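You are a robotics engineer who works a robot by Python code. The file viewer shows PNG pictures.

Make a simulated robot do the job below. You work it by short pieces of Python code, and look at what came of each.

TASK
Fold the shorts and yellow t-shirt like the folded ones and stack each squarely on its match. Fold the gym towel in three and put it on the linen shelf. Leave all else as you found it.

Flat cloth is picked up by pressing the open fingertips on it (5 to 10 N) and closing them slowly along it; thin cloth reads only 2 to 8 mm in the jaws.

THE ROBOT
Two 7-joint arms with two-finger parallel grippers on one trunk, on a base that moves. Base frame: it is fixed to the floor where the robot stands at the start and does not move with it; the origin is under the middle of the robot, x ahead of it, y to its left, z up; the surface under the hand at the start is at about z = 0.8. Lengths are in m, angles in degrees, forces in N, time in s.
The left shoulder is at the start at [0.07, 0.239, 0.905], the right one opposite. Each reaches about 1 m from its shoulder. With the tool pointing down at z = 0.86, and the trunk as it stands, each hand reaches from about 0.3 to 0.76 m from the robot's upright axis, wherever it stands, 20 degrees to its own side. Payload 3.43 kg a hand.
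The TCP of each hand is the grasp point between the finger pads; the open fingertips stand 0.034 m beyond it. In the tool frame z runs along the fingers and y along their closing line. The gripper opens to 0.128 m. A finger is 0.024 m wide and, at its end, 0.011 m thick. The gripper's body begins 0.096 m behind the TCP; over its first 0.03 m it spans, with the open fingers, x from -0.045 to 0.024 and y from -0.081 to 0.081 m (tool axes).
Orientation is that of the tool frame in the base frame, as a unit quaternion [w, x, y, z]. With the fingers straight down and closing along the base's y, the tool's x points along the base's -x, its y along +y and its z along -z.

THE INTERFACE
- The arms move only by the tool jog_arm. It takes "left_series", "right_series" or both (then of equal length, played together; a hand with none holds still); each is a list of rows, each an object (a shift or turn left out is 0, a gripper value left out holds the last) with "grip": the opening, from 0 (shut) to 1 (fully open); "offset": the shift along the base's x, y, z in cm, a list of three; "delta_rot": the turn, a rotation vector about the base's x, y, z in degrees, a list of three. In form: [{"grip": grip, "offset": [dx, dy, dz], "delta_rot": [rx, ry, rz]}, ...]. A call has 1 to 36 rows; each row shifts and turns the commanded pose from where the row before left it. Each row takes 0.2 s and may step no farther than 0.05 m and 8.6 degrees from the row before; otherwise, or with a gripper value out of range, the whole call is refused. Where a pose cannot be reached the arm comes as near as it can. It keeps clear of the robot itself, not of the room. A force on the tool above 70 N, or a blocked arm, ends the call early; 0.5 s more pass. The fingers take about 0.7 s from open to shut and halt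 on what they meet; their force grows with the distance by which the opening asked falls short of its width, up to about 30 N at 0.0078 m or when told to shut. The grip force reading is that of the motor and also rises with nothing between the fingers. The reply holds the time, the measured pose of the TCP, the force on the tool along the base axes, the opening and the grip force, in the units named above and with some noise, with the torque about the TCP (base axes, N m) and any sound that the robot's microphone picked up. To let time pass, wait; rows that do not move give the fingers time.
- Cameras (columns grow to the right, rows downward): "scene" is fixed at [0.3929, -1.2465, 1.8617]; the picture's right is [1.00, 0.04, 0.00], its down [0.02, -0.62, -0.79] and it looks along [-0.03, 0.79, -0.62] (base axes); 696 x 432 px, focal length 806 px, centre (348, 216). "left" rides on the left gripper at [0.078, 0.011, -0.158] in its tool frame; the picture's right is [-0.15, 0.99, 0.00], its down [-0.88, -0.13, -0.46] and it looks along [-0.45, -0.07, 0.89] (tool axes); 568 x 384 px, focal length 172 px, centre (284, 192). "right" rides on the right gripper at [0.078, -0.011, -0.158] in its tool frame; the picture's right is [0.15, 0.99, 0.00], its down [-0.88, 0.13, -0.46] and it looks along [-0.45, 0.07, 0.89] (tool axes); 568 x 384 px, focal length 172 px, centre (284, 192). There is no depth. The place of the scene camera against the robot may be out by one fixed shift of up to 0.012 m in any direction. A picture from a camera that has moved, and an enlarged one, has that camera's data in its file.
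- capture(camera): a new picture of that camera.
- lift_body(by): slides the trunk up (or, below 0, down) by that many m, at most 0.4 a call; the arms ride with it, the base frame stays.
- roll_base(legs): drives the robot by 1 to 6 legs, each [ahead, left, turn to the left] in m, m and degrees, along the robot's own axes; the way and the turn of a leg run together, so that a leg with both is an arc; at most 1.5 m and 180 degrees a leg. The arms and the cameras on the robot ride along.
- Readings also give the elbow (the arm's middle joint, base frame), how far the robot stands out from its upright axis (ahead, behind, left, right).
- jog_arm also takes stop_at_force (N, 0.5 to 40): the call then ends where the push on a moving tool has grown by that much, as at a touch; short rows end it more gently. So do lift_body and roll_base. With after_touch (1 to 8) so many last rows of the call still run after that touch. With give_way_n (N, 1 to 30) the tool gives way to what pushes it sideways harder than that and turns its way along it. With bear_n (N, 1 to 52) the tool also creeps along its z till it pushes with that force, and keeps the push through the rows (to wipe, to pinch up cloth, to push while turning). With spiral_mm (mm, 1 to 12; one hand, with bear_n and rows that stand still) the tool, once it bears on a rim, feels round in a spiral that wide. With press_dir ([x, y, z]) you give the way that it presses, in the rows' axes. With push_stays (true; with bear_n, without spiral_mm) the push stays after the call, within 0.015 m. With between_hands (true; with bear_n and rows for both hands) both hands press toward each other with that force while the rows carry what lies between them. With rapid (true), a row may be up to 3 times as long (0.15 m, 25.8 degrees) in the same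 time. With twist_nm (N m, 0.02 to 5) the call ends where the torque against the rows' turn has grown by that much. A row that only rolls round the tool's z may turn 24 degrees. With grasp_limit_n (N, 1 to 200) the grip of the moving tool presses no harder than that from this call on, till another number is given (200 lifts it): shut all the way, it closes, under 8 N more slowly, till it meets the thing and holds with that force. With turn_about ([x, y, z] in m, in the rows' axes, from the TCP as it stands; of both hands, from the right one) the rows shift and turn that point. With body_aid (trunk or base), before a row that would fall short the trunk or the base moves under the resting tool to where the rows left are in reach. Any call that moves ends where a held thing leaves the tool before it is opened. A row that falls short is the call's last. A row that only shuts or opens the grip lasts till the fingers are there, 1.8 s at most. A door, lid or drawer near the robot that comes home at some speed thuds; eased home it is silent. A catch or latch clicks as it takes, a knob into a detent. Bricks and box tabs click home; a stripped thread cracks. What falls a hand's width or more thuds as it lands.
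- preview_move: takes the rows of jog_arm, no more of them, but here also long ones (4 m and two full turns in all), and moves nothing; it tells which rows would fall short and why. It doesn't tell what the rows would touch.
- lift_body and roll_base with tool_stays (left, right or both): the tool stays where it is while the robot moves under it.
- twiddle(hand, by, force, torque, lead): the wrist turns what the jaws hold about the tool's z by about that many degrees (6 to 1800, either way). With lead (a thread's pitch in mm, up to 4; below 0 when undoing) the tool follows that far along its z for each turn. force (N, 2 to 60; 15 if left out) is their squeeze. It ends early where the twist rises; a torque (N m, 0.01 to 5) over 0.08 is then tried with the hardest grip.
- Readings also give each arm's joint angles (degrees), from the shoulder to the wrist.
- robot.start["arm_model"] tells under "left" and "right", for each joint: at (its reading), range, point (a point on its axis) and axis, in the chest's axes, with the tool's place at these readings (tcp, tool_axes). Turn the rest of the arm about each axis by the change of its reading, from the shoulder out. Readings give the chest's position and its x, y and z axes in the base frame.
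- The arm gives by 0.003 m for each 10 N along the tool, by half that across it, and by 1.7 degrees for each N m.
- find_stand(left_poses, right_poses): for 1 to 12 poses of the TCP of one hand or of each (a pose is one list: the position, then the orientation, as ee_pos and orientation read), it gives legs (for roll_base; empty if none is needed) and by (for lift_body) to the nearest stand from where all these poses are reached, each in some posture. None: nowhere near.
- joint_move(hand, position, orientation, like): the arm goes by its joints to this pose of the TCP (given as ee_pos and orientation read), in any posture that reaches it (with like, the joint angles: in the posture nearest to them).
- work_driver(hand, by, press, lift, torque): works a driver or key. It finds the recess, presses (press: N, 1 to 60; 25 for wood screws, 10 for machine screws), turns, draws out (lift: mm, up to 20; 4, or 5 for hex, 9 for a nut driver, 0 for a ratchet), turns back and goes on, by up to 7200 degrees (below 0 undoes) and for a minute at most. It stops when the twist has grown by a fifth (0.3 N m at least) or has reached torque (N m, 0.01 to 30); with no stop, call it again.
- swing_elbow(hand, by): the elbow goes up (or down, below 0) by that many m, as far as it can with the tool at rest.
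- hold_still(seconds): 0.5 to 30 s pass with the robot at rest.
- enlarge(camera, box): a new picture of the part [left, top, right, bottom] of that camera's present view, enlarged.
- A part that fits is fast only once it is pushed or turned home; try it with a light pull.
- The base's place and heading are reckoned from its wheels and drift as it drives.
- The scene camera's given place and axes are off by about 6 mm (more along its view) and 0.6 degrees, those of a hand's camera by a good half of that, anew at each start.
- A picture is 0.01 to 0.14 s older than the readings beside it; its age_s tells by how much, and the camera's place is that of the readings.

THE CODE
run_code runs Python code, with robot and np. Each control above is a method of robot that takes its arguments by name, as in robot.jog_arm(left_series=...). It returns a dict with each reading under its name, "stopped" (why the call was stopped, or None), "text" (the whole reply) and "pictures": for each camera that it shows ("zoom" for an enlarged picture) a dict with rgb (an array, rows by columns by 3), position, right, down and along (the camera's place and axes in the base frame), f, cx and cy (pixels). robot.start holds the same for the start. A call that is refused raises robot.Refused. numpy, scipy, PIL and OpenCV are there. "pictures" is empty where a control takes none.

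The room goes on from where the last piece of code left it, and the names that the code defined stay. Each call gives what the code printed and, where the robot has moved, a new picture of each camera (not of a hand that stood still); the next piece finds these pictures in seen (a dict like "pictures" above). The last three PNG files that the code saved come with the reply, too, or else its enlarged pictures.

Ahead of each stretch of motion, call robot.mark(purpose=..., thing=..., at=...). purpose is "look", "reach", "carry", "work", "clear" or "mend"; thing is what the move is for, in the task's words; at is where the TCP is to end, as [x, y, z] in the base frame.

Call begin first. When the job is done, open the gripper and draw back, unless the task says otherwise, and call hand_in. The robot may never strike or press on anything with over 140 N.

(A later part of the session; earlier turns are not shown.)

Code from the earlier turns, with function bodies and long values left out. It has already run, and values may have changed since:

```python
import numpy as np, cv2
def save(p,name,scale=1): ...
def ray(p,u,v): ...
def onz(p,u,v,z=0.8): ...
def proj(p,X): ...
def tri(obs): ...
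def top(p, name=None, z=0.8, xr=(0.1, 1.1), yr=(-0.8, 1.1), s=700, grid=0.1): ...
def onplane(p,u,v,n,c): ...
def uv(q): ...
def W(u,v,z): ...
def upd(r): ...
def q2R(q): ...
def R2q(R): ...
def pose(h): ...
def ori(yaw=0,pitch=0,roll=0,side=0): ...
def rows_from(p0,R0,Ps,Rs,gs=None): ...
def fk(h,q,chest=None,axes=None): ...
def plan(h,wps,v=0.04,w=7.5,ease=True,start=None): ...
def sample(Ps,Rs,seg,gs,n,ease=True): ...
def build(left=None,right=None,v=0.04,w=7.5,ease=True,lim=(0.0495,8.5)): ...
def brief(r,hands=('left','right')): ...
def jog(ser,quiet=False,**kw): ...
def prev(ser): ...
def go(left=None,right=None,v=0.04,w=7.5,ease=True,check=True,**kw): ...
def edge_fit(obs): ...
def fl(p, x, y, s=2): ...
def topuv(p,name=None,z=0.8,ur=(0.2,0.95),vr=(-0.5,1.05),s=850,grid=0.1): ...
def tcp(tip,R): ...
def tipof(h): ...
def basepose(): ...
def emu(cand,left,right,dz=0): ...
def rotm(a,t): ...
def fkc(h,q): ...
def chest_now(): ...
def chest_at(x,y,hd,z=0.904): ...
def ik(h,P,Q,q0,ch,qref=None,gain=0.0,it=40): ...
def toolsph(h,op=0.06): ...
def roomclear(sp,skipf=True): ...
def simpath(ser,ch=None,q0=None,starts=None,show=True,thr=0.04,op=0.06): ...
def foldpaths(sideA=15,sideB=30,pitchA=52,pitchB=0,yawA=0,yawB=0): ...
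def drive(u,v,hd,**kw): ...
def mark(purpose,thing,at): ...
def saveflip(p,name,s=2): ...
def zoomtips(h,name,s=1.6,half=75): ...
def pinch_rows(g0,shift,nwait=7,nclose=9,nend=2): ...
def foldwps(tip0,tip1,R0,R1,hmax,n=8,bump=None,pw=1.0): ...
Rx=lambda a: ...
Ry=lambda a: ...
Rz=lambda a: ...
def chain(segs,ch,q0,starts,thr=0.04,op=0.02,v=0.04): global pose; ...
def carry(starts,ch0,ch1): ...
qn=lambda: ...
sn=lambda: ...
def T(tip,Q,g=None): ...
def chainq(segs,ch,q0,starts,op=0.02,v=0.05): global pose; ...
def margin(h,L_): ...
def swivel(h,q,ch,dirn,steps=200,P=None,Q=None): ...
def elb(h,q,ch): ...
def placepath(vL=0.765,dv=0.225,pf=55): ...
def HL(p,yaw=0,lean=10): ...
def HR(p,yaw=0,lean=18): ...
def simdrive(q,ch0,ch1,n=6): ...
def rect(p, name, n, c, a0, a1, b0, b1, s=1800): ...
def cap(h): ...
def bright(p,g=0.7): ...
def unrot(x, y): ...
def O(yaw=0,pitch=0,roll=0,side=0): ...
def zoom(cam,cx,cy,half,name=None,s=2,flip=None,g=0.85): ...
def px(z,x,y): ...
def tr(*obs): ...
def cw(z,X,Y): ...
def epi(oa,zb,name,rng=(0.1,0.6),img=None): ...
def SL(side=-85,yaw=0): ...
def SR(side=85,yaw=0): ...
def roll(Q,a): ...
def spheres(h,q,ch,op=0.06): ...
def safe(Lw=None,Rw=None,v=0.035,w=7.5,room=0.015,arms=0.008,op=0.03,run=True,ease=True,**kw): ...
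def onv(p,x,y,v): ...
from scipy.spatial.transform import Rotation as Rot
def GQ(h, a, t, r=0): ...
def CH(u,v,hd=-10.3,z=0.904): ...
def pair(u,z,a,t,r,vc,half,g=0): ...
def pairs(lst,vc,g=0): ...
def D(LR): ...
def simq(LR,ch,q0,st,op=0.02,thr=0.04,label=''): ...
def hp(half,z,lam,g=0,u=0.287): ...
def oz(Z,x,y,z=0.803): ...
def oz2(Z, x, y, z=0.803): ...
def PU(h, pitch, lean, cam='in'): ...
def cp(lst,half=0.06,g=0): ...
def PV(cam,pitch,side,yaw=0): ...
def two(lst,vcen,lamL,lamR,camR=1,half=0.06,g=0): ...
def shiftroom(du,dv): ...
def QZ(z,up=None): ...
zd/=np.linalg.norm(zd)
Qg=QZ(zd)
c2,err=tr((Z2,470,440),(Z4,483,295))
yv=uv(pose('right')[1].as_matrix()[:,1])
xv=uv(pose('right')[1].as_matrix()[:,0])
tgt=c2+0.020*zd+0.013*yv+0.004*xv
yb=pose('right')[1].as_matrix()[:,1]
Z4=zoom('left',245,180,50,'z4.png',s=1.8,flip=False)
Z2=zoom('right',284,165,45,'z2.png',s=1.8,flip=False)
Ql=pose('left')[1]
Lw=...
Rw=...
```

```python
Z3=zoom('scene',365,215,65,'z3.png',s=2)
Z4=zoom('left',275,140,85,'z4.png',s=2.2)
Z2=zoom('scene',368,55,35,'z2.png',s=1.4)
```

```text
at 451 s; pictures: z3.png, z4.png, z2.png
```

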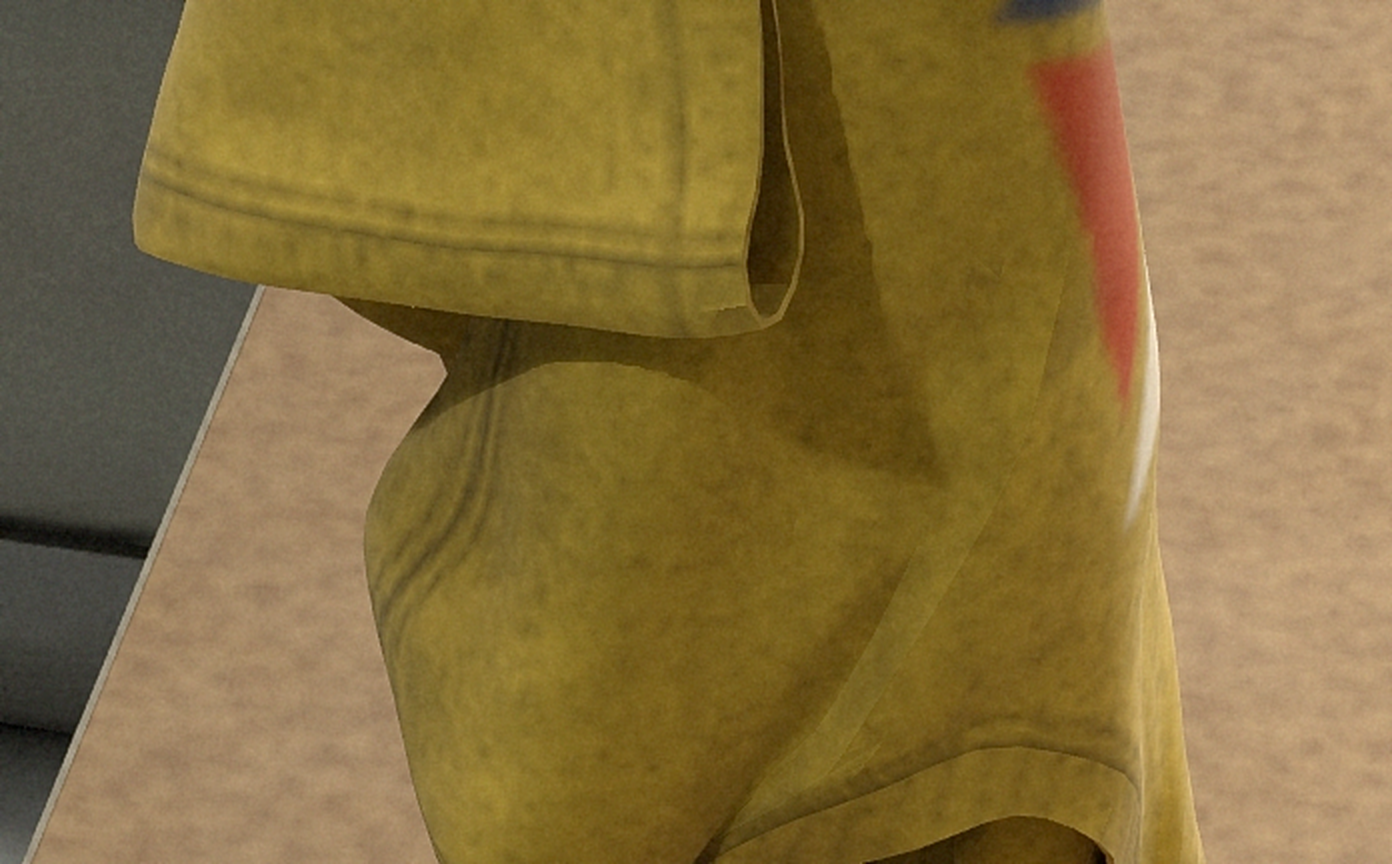

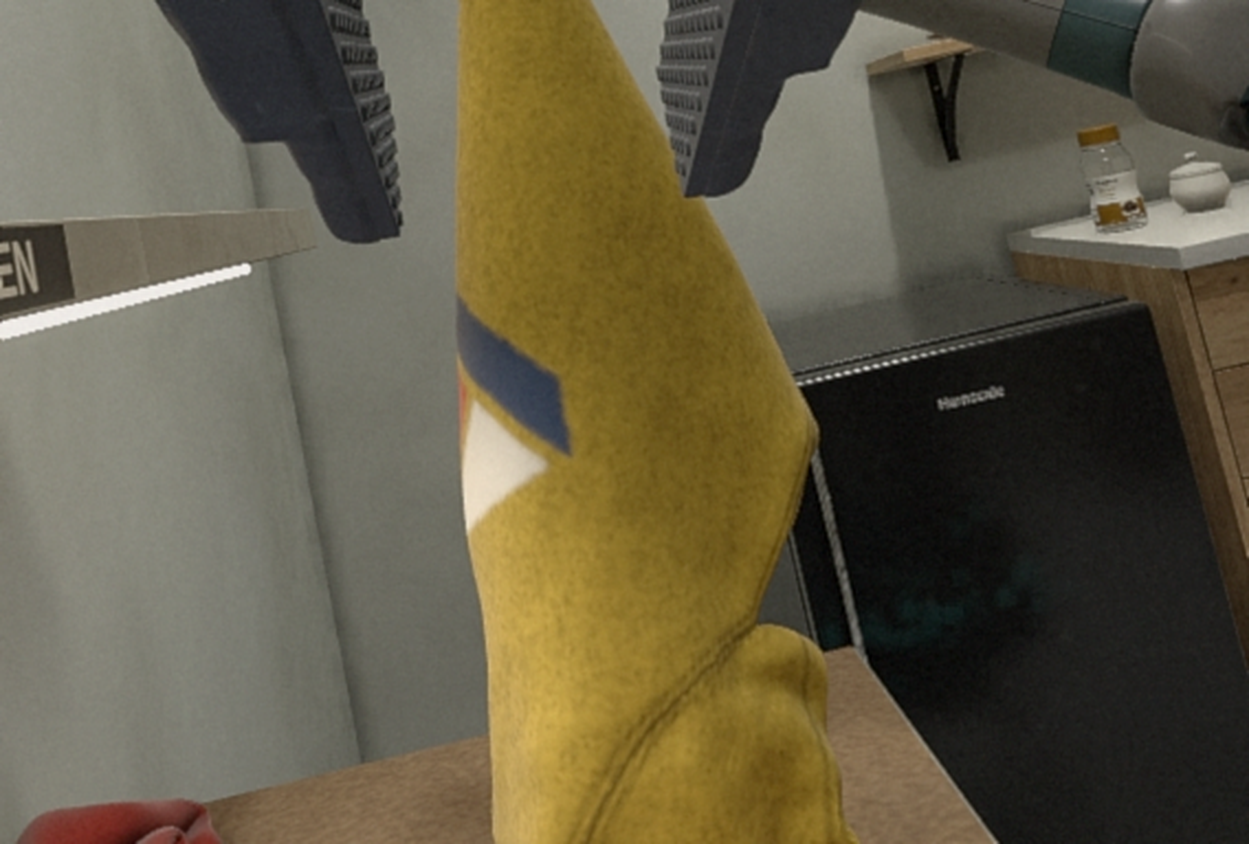

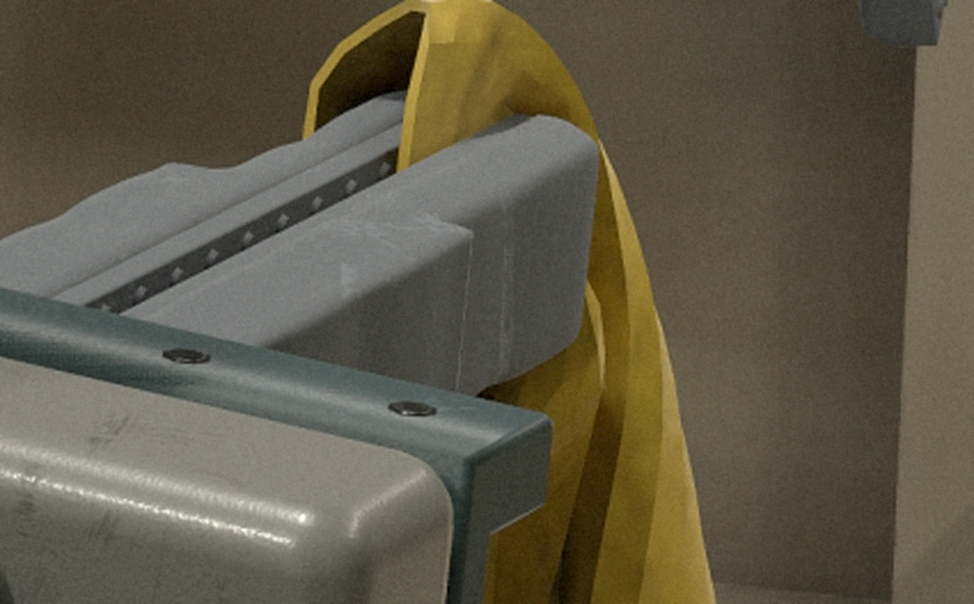

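```python
ps=cap('scene');save(ps['rgb'],'sc.png',2)
Zs=zoom('scene',370,200,130,'zs.png',2)
Zl=zoom('left',284,192,284,'zl.png',2)
print(uv(tipof('left')),uv(tipof('right')))
```

```text
Traceback (most recent call last):
  File "code193", line 2, in <module>
    ps=cap('scene');save(ps['rgb'],'sc.png',2)
                    ~~~~^^^^^^^^^^^^^^^^^^^^^^
  File "code2", line 5, in save
    im=Image.fromarray(p['rgb'])
                       ~^^^^^^^
IndexError: only integers, slices (`:`), ellipsis (`...`), numpy.newaxis (`None`) and integer or boolean arrays are valid indices
at 451 s; pictures: none, as the robot has not moved
```

```python
ps=cap('scene');save(ps,'sc.png',2)
Zs=zoom('scene',370,200,130,'zs.png',2)
Zl=zoom('left',284,192,284,'zl.png',2)
print(uv(tipof('left')),uv(tipof('right')))
```

```text
[0.42  0.299 1.17 ] [ 0.4   -0.09   1.321]
at 451 s; pictures: sc.png, zs.png, zl.png
```

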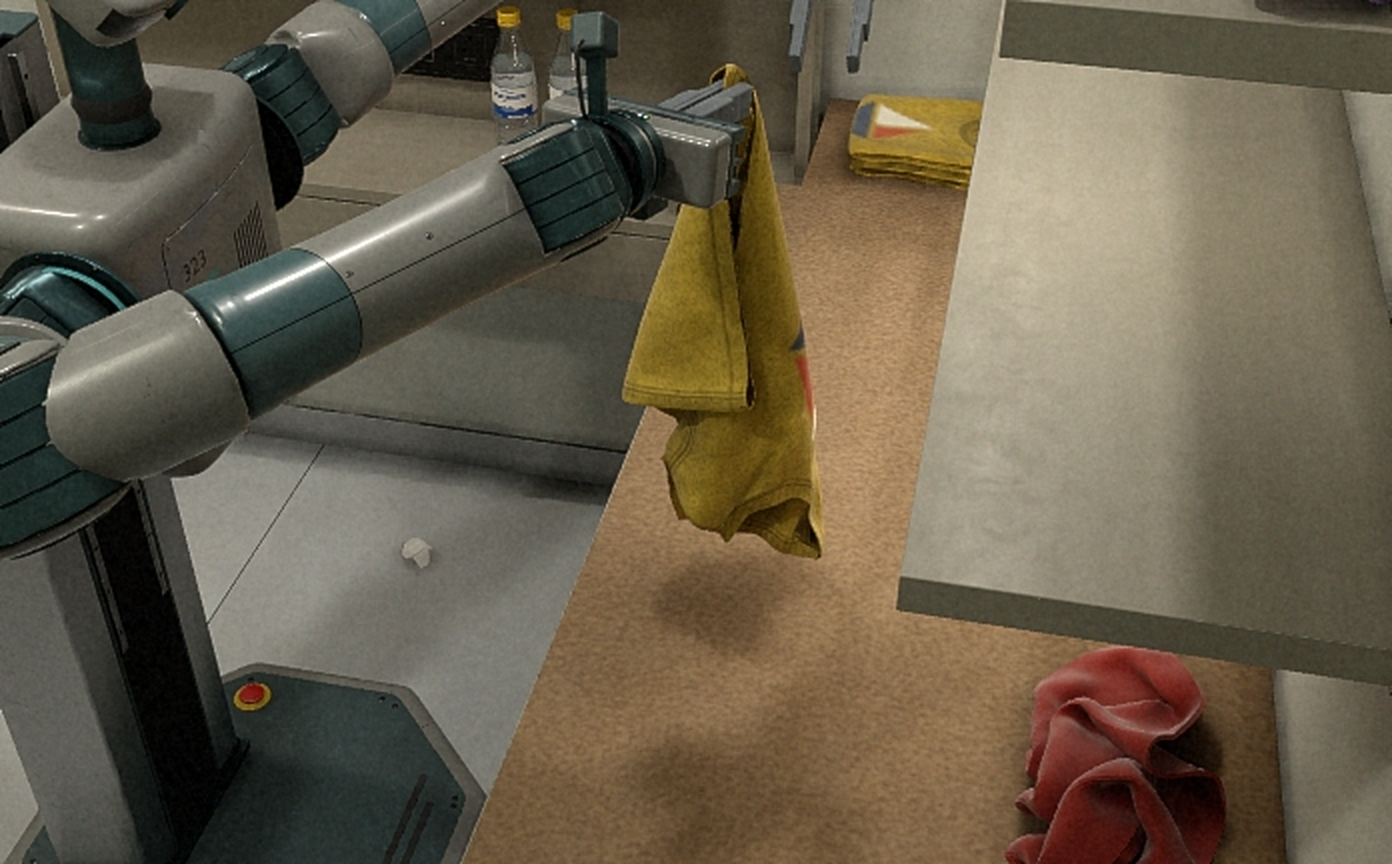

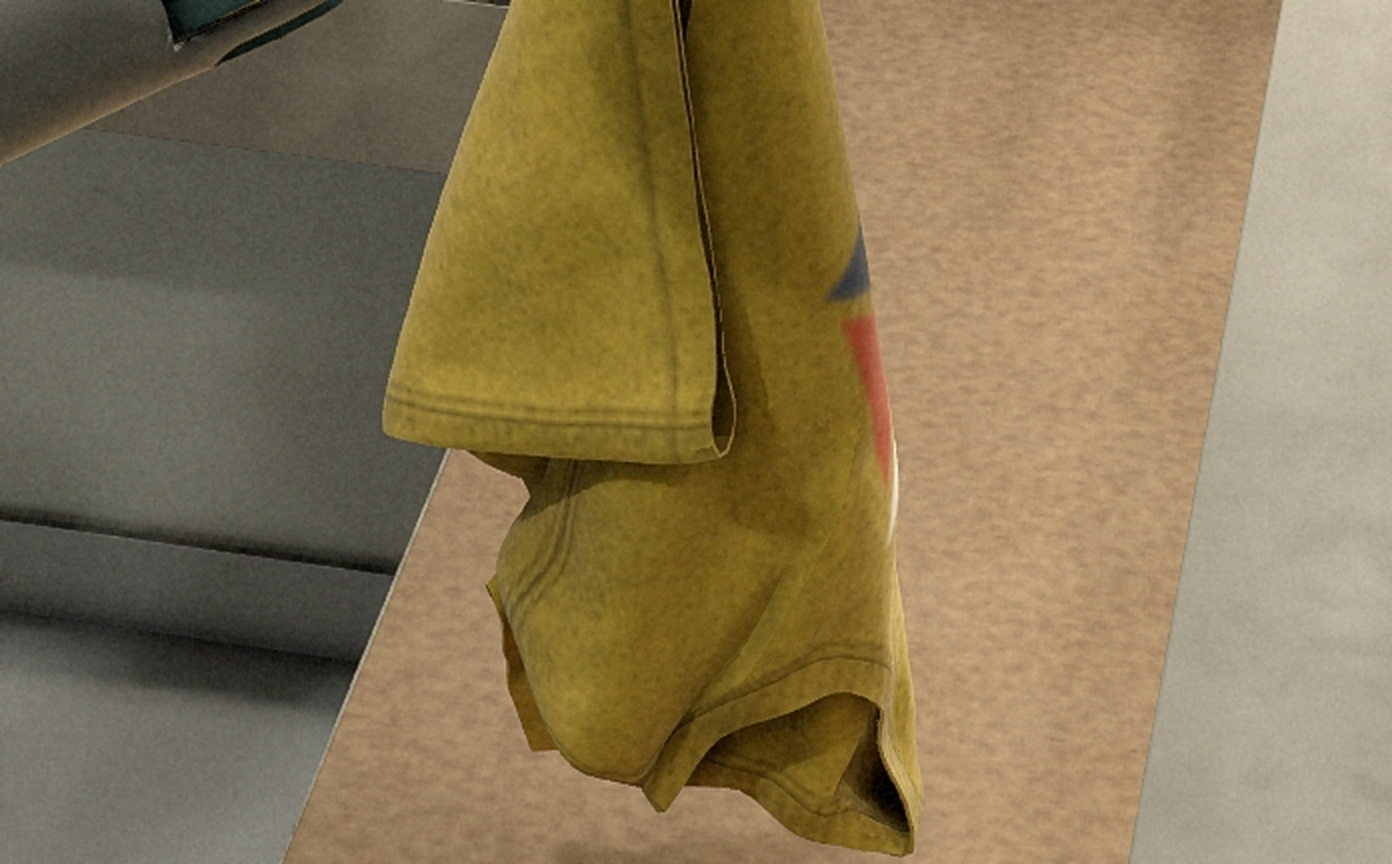

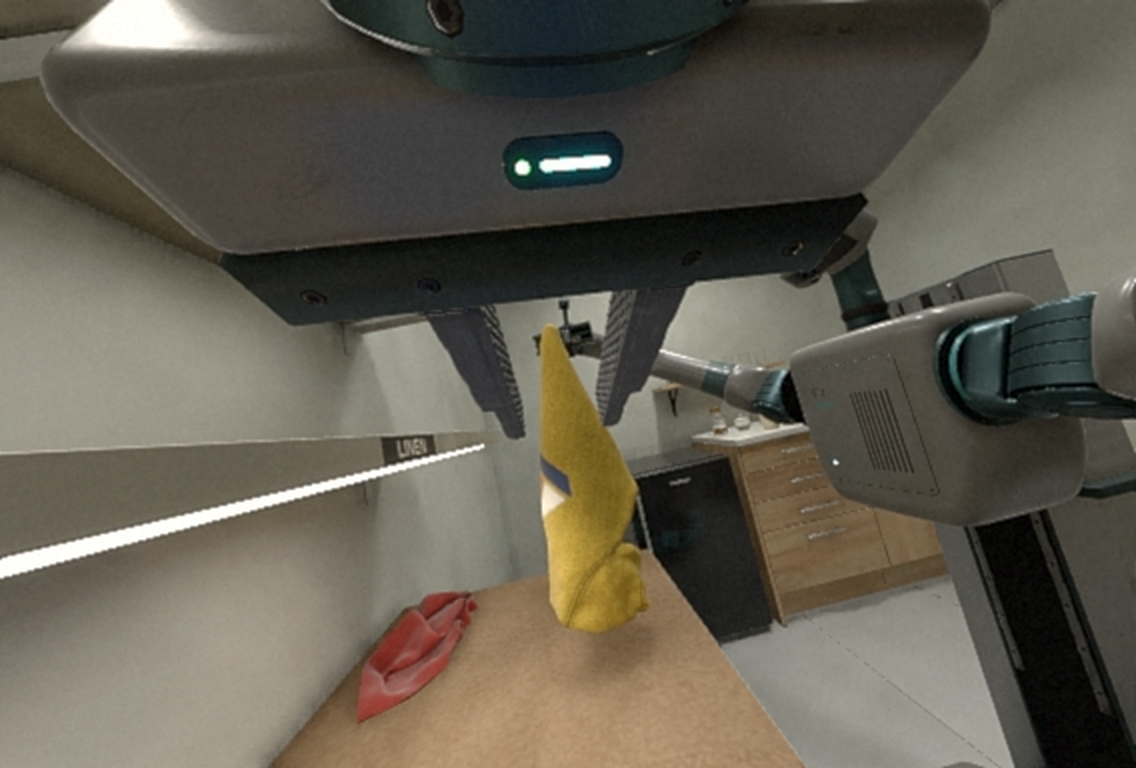

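```python
am=robot.start['arm_model']
for h in ('left','right'):
    a=am[h]
    js=a['joints'] if 'joints' in a else a
    print(h,[j['range'] for j in js] if isinstance(js,list) else a.keys())
Zr=zoom('right',284,192,284,'zr.png',2)
Zr2=zoom('right',284,200,90,'zr2.png',2)
Zs=zoom('scene',360,70,60,'zs.png',2)
```

```text
left dict_keys(['at', 'range', 'point', 'axis', 'slides', 'tcp', 'tool_axes'])
right dict_keys(['at', 'range', 'point', 'axis', 'slides', 'tcp', 'tool_axes'])
at 451 s; pictures: zr.png, zr2.png, zs.png
```

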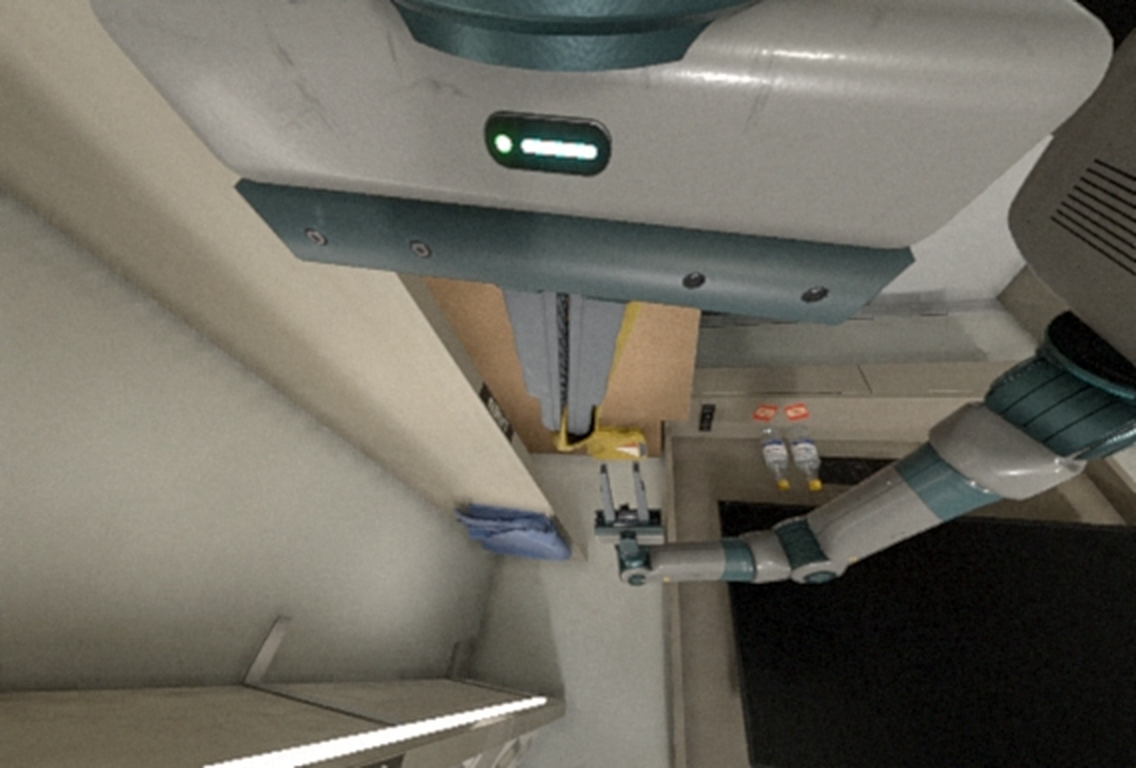

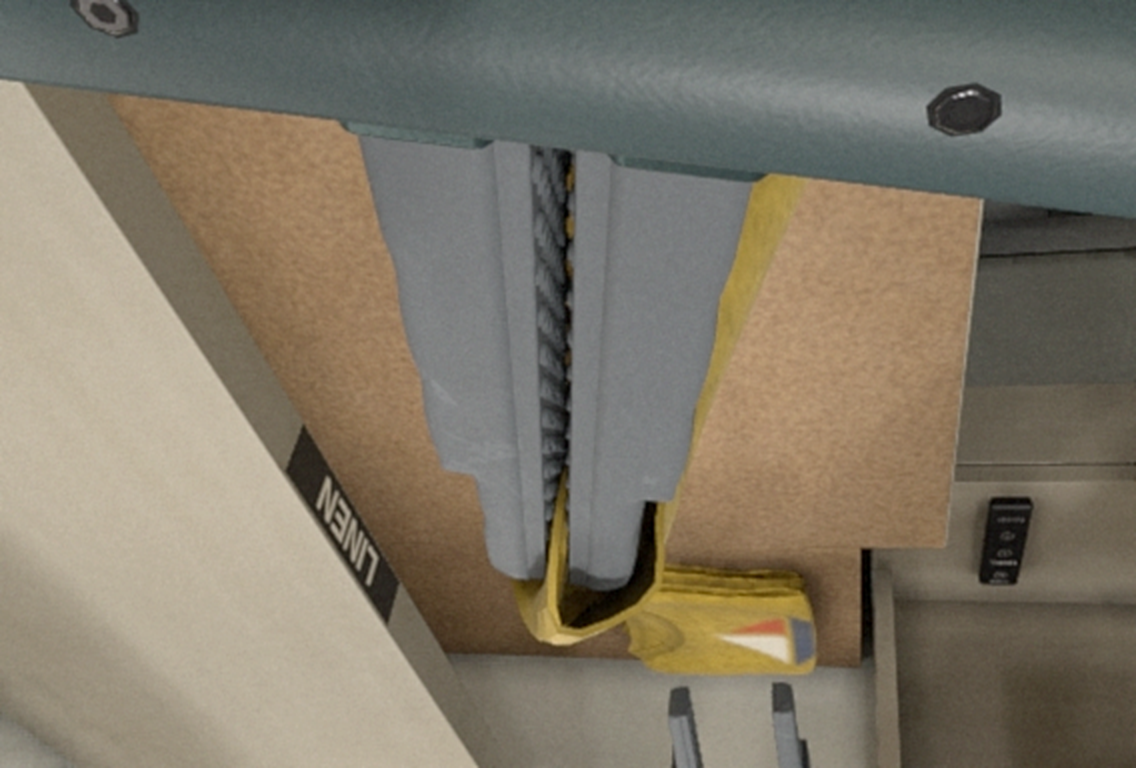

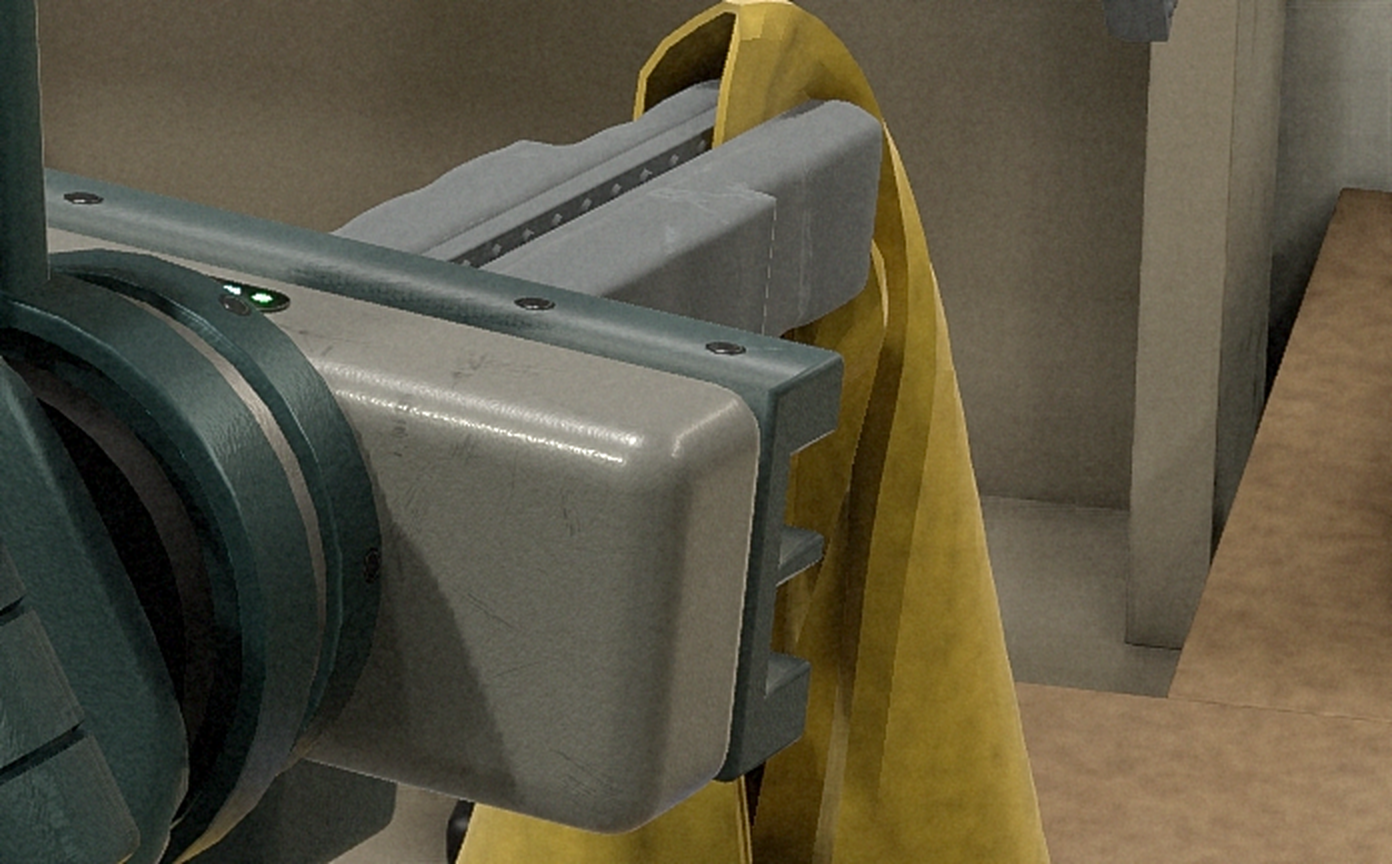

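```python
print(am['left']['range'],am['right']['range'])
Zs=zoom('scene',350,215,60,'zs.png',2,g=0.7)
Zs2=zoom('scene',360,120,70,'zs2.png',2,g=0.7)
Zl=zoom('left',272,143,125,'zl.png',2,g=0.9)
```

```text
[[-66.0, 170.0], [-23.0, 147.0], [-147.0, 147.0], [2.0, 144.0], [-164.0, 164.0], [-115.0, 115.0], [-172.0, 172.0]] [[-66.0, 170.0], [-23.0, 147.0], [-147.0, 147.0], [2.0, 144.0], [-164.0, 164.0], [-115.0, 115.0], [-172.0, 172.0]]
at 451 s; pictures: zs.png, zs2.png, zl.png
```

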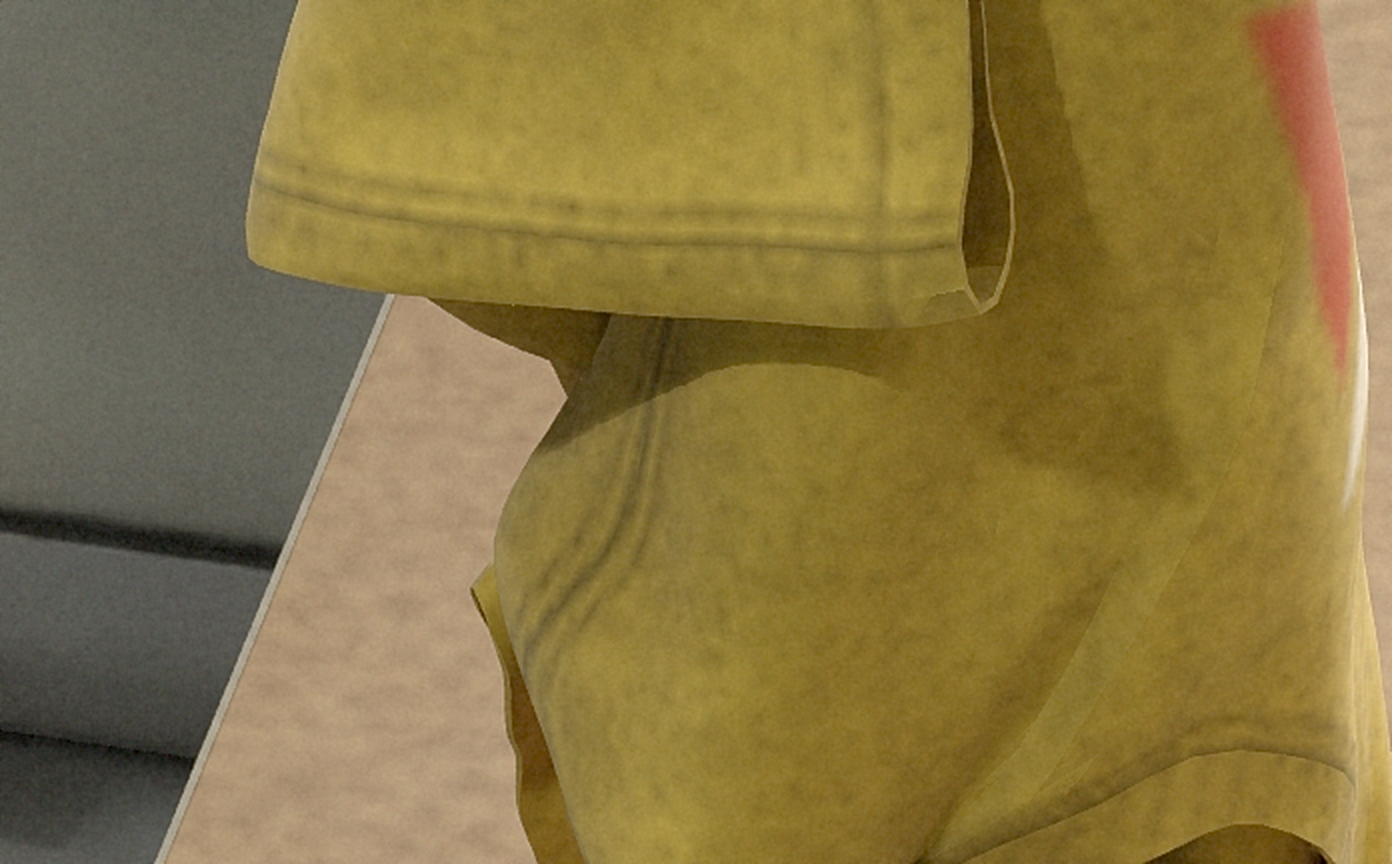

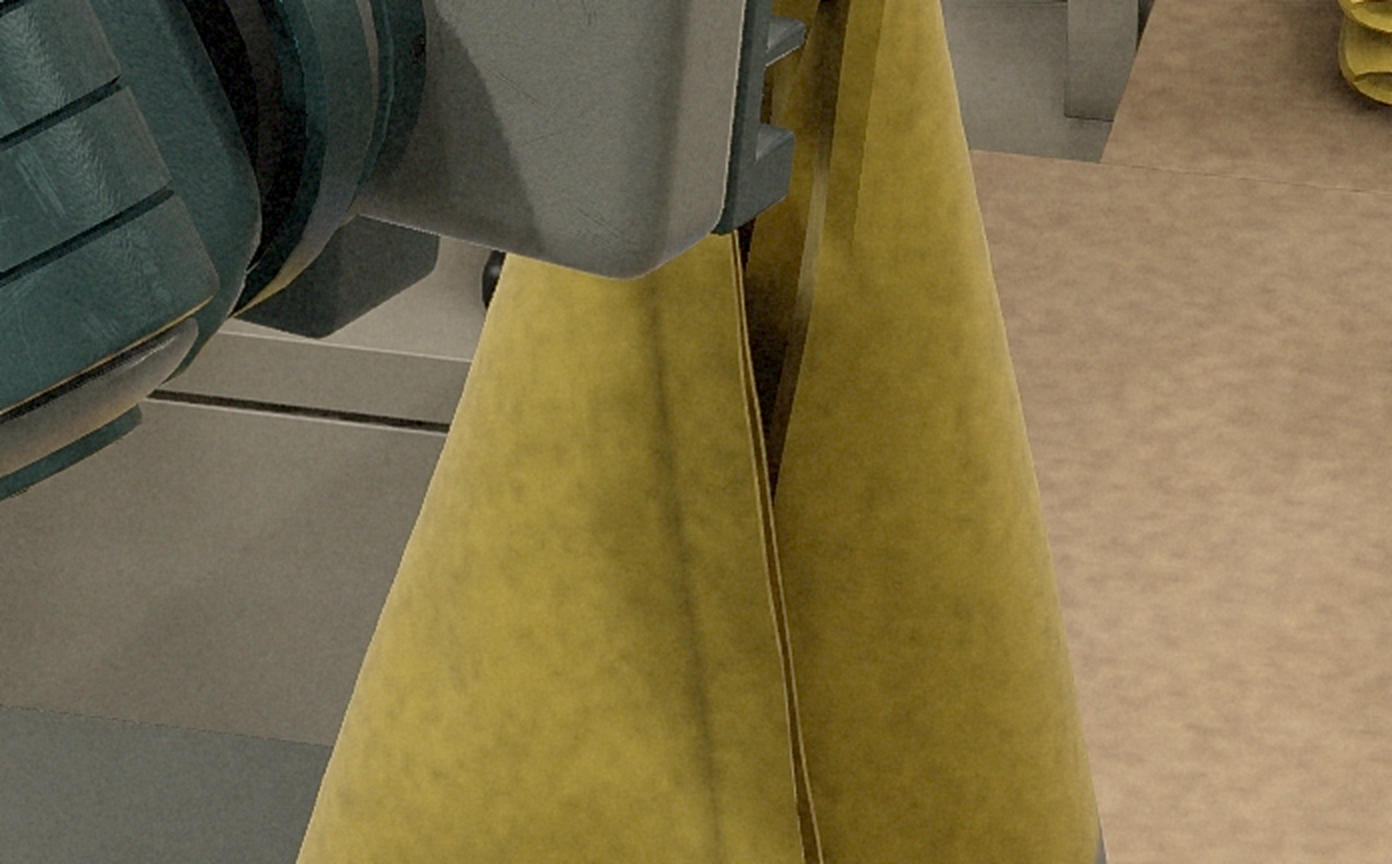

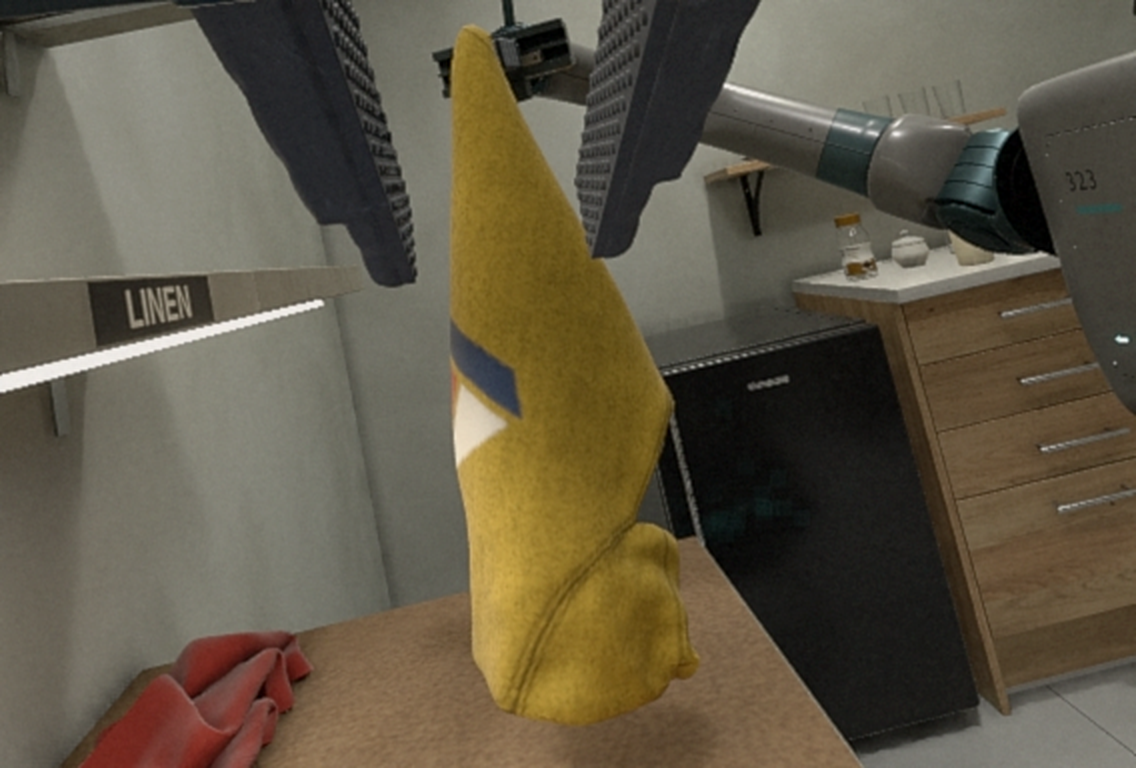

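```python
def QH(hd,tilt,roll):
    # tool heading hd (deg from +u toward +v), tilted down by tilt; roll=0 camera on top, roll>0 camera toward the tool's right
    a,t=np.radians(hd),np.radians(tilt)
    z=[np.cos(t)*np.cos(a),np.cos(t)*np.sin(a),-np.sin(t)]
    up=[np.sin(t)*np.cos(a),np.sin(t)*np.sin(a),np.cos(t)]
    return QZ(z,up)*Rot.from_rotvec([0,0,np.radians(roll)])
ch=chest_now()
for hd,tilt,ro in [(20,30,90),(10,40,90),(0,40,90),(20,45,120),(10,45,120),(0,20,90),(30,50,140)]:
    R=[T(W(0.42,-0.05,1.32),QH(50,25,ro*0.45),0),T(W(0.44,0.0,1.32),QH(hd,tilt,ro),0)]
    simq((None,R),ch,qn(),sn(),label=str((hd,tilt,ro)))
print(uv(QH(0,0,90).as_matrix()[:,0])-uv(np.zeros(3)))
```

```text
(20, 30, 90) | r n18 e0.000 mg(3, 1) j46 q[160, 13, -125, 104, -84, 38, 164] el[0.1, -0.34, 1.51] arms0.32 {}
(10, 40, 90) | r n19 e0.000 mg(4, 1) j36 q[159, 7, -124, 93, -66, 52, 155] el[0.1, -0.3, 1.51] arms0.32 {}
(0, 40, 90) | r n21 e0.000 mg(3, 1) j44 q[160, 2, -124, 89, -66, 59, 164] el[0.09, -0.26, 1.51] arms0.32 {}
(20, 45, 120) | r n22 e0.000 mg(4, 1) j23 q[160, 8, -129, 89, -49, 47, 163] el[0.09, -0.31, 1.51] arms0.32 {}
(10, 45, 120) | r n23 e0.000 mg(4, 1) j32 q[166, -1, -138, 87, -40, 46, 167] el[0.04, -0.25, 1.53] arms0.31 {}
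(0, 20, 90) | r n20 e0.000 mg(2, 3) j51 q[158, 5, -120, 106, 79, -61, 15] el[0.09, -0.28, 1.51] arms0.30 {}
(30, 50, 140) | r n24 e0.000 mg(5, 1) j18 q[159, 8, -132, 83, -33, 50, 160] el[0.1, -0.31, 1.51] arms0.32 {}
[-0. -1.  0.]
at 451 s; pictures: none, as the robot has not moved
```

```python
ch0=chest_now()
for dz in (0,0.12,0.2):
    ch=CH(-0.201,-0.041,-10.8,1.116+dz)
    s0=carry(sn(),ch0,ch)
    for hd,tilt,ro in [(30,55,120),(20,50,110),(35,60,140)]:
        R=[T(W(0.41,-0.06,1.31+dz*0.4),QH(65,50,ro*0.2),0),T(W(0.43,-0.02,1.30),QH(45,tilt,ro*0.65),0),T(W(0.44,0.0,1.30),QH(hd,tilt,ro),0)]
        q1,s1=simq((None,R),ch,qn(),s0,label=str((dz,hd,tilt,ro)))
        y=uv(QH(hd,tilt,ro).as_matrix()[:,1])-uv(np.zeros(3)); 
    print('y',y.round(2))
print((uv(pose('right')[1].as_matrix()[:,1])-uv(np.zeros(3))).round(2))
```

```text
(0, 30, 55, 120) | r n25 e0.000 mg(9, 3) j9 q[158, 4, -137, 80, -25, 53, 133] el[0.09, -0.28, 1.51] arms0.31 {}
(0, 20, 50, 110) | r n25 e0.000 mg(9, 1) j10 q[161, 3, -136, 85, -36, 47, 142] el[0.08, -0.28, 1.52] arms0.31 {}
(0, 35, 60, 140) | r n27 e0.000 mg(10, 3) j8 q[155, 3, -137, 73, -21, 61, 145] el[0.11, -0.27, 1.5] arms0.31 {}
y [-0.9   0.31 -0.32]
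(0.12, 30, 55, 120) | r n25 e0.000 mg(8, 3) j9 q[154, 6, -138, 96, -37, 36, 145] el[0.12, -0.28, 1.61] arms0.29 {}
(0.12, 20, 50, 110) | r n25 e0.000 mg(7, 3) j12 q[157, 3, -138, 101, -53, 32, 160] el[0.1, -0.27, 1.62] arms0.29 {}
(0.12, 35, 60, 140) | r n27 e0.000 mg(9, 3) j9 q[152, 5, -137, 91, -30, 43, 153] el[0.14, -0.28, 1.6] arms0.29 {}
y [-0.9   0.31 -0.32]
(0.2, 30, 55, 120) | r n25 e0.000 mg(7, 3) j11 q[149, 6, -138, 104, -54, 28, 161] el[0.16, -0.28, 1.67] arms0.30 {}
(0.2, 20, 50, 110) | r n25 e0.000 mg(0, 3) j15 q[157, -4, -147, 109, -59, 17, 171] el[0.1, -0.22, 1.7] arms0.29 {}
(0.2, 35, 60, 140) | r n27 e0.000 mg(8, 3) j10 q[148, 5, -138, 99, -40, 33, 162] el[0.16, -0.28, 1.67] arms0.29 {}
y [-0.9   0.31 -0.32]
[ 0.97 -0.26 -0.  ]
at 451 s; pictures: none, as the robot has not moved
```

```python
ch=chest_now()
R1=[T(W(0.41,-0.06,1.31),QH(65,50,28),0),T(W(0.43,-0.02,1.305),QH(45,60,91),0),T(W(0.44,0.0,1.305),QH(35,60,140),0)]
for ro in (180,0):
    if ro==180: L1=[T(W(0.37,0.27,1.11),QH(-65,15,180),0.4),T(W(0.33,0.22,1.07),QH(-55,15,180),0.4)]
    else: L1=[T(W(0.37,0.27,1.11),QH(-65,15,90),0.4),T(W(0.33,0.22,1.07),QH(-55,15,0),0.4)]
    q1,s1=simq((L1,R1),ch,qn(),sn(),label=f'ro{ro} pre')
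    for hd in (-20,-40):
        q2,s2=simq(([T(W(0.43,0.07,1.04),QH(hd,15,ro),0.4)],None),ch,q1,s1,label=f' grasp{hd}')
    # spread
    if ro==180: L3=[T(W(0.42,0.14,1.15),QH(-45,40,140),0),T(W(0.42,0.2,1.28),QH(-35,40,100),0)]
    else: L3=[T(W(0.42,0.14,1.15),QH(-45,40,40),0),T(W(0.42,0.2,1.28),QH(-35,40,80),0)]
    R3=[T(W(0.43,-0.03,1.30),QH(45,55,30),0),T(W(0.42,-0.06,1.28),QH(35,40,-80),0)]
    q3,s3=simq((L3,R3),ch,q2,s2,label=' spread')
```

```text
ro180 pre | l n27 e0.000 mg(13, 4) j5 q[119, 91, -114, 131, -50, 24, 141] el[-0.21, 0.6, 1.11] | r n27 e0.000 mg(10, 3) j8 q[156, 3, -137, 73, -20, 61, 145] el[0.11, -0.27, 1.5] arms0.32 {}
 grasp-20 | l n6 e0.043 mg(0, 3) j82 q[122, 40, -132, 144, 6, -70, 118] el[0.1, 0.48, 1.28] arms0.25 {}
 grasp-40 | l n5 e0.016 mg(0, 3) j71 q[124, 53, -135, 136, -8, -34, 113] el[0.02, 0.54, 1.25] arms0.28 {}
 spread | l n31 e0.000 mg(8, 4) j11 q[160, 53, -130, 106, 123, -51, 90] el[-0.1, 0.51, 1.37] | r n31 e0.000 mg(11, 3) j7 q[140, 32, -102, 106, -78, 55, -35] el[0.2, -0.46, 1.41] arms0.17 {}
ro0 pre | l n28 e0.160 mg(0, 3) j60 q[139, 92, -134, 131, 129, -25, 142] el[-0.21, 0.6, 1.11] | r n28 e0.000 mg(10, 3) j8 q[156, 3, -137, 73, -20, 61, 145] el[0.11, -0.27, 1.5] arms0.28 {}
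 grasp-20 | l n6 e0.098 mg(0, 3) j63 q[130, 33, -147, 144, 164, 70, 135] el[0.1, 0.44, 1.33] arms0.25 {}
 grasp-40 | l n5 e0.016 mg(0, 3) j61 q[131, 48, -145, 136, 162, 36, 127] el[0.03, 0.51, 1.29] arms0.27 {}
 spread | l n31 e0.106 mg(0, 3) j61 q[154, 55, -122, 106, 119, -55, 113] el[-0.09, 0.52, 1.35] | r n31 e0.000 mg(12, 3) j7 q[140, 32, -102, 106, -78, 55, -35] el[0.2, -0.46, 1.4] arms0.17 {}
at 451 s; pictures: none, as the robot has not moved
```

```python
mark('carry','yellow t-shirt',R1[-1][0])
r=safe(None,R1,v=0.03,w=7.5)
Zs=zoom('scene',370,160,200,'zs.png',2,g=0.8)
Zl=zoom('left',280,150,170,'zl.png',2,g=0.9)
```

```text
clear: {} arms 0.31 26 ikerr {'right': np.float64(0.0)}
  end q right [ 156.    3. -137.   73.  -20.   61.  145.]
rows 27 margins {'right': (10, 3)}
t 457.9 stopped: None
  right [0.4183, -0.0859, 1.3336] uv [ 0.427 -0.01   1.334] F [0.0, -0.2, -2.5] open 0.0026 gf 28.0 elb [0.031, -0.326, 1.486] q [152.0, 7.4, -125.4, 73.6, -33.7, 65.1, 153.6]
   right joints allow a turn about the tool's z of [30.0, -340.0];   trunk travel left (down, up) [-0.597, 0.343];   robot x, y, heading [-0.2047, -0.0048, -10.8];   chest position [-0.1982, -0.0077, 1.1169];   stops so far 1;
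at 459 s; pictures: scene, right, zs.png, zl.png
```

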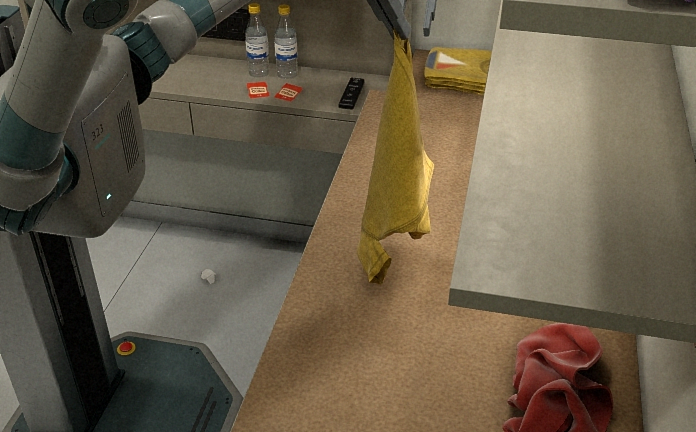

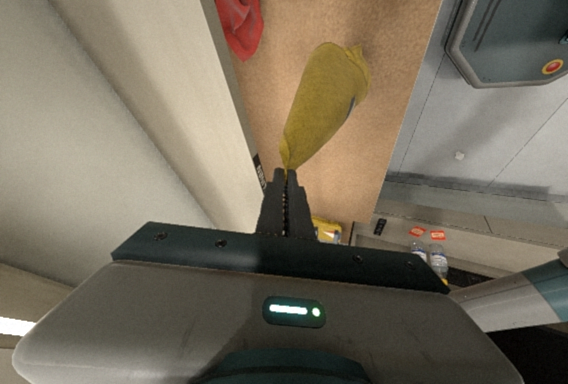

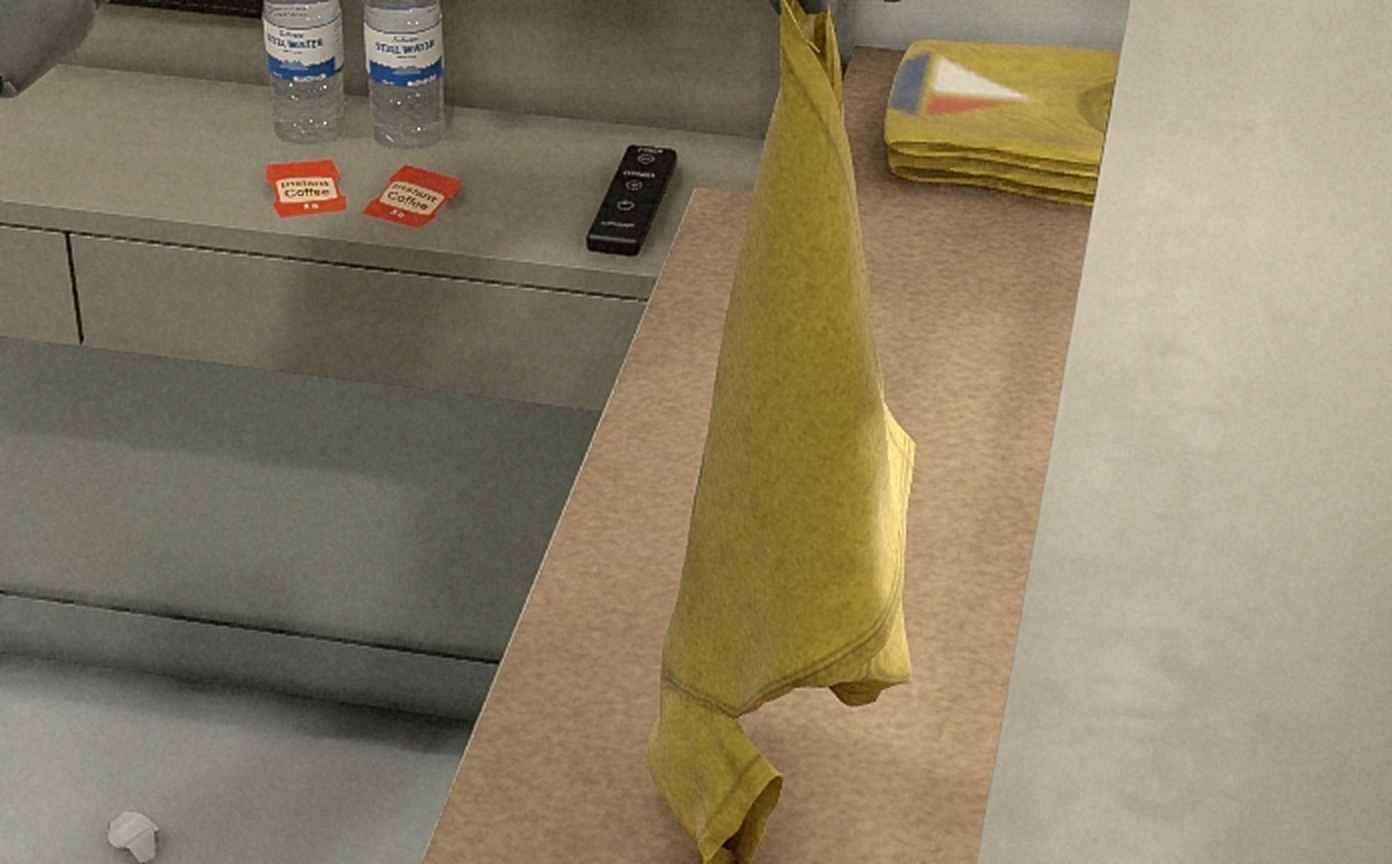

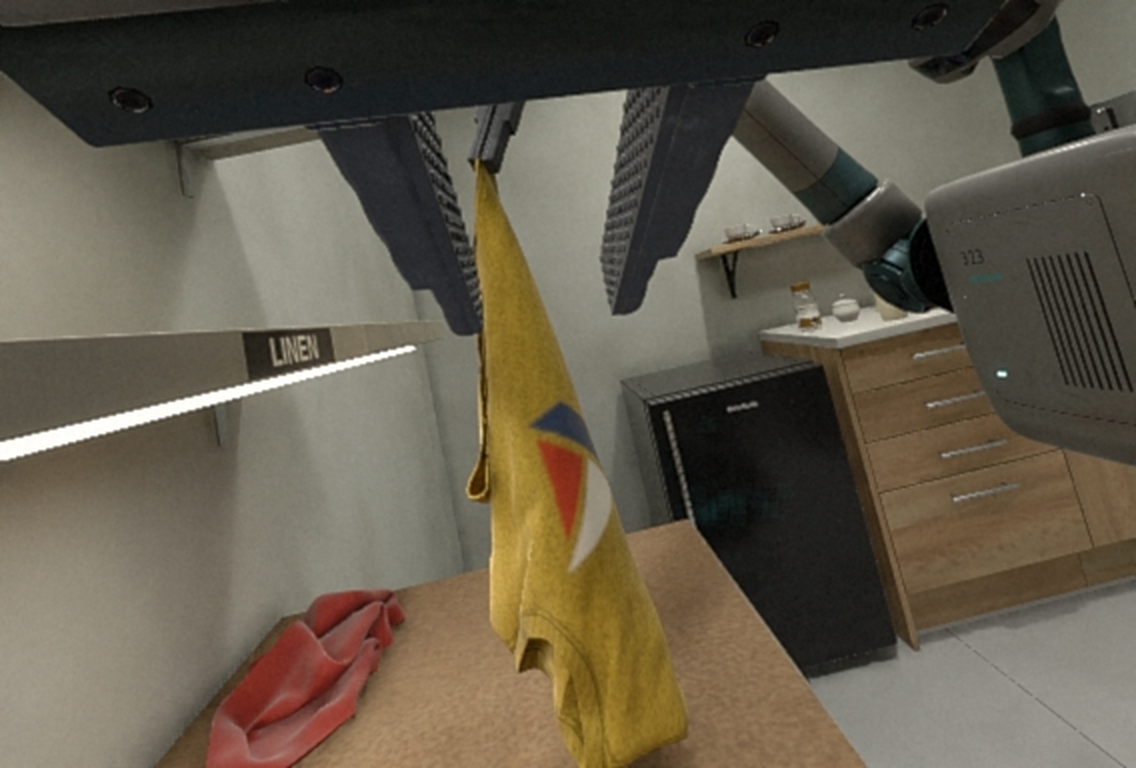

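```python
print(tr((Zs,912,440),(Zl,478,499)))
Zs2=zoom('scene',420,175,60,'zs.png',2,g=0.9)
Zl2=zoom('left',303,122,48,'zl.png',2,g=0.9)
Zr2=zoom('right',315,100,80,'zr.png',2,g=0.9,flip=False)
```

```text
(array([0.496, 0.055, 1.039]), array([0.002, 0.002]))
at 459 s; pictures: zs.png, zl.png, zr.png
```

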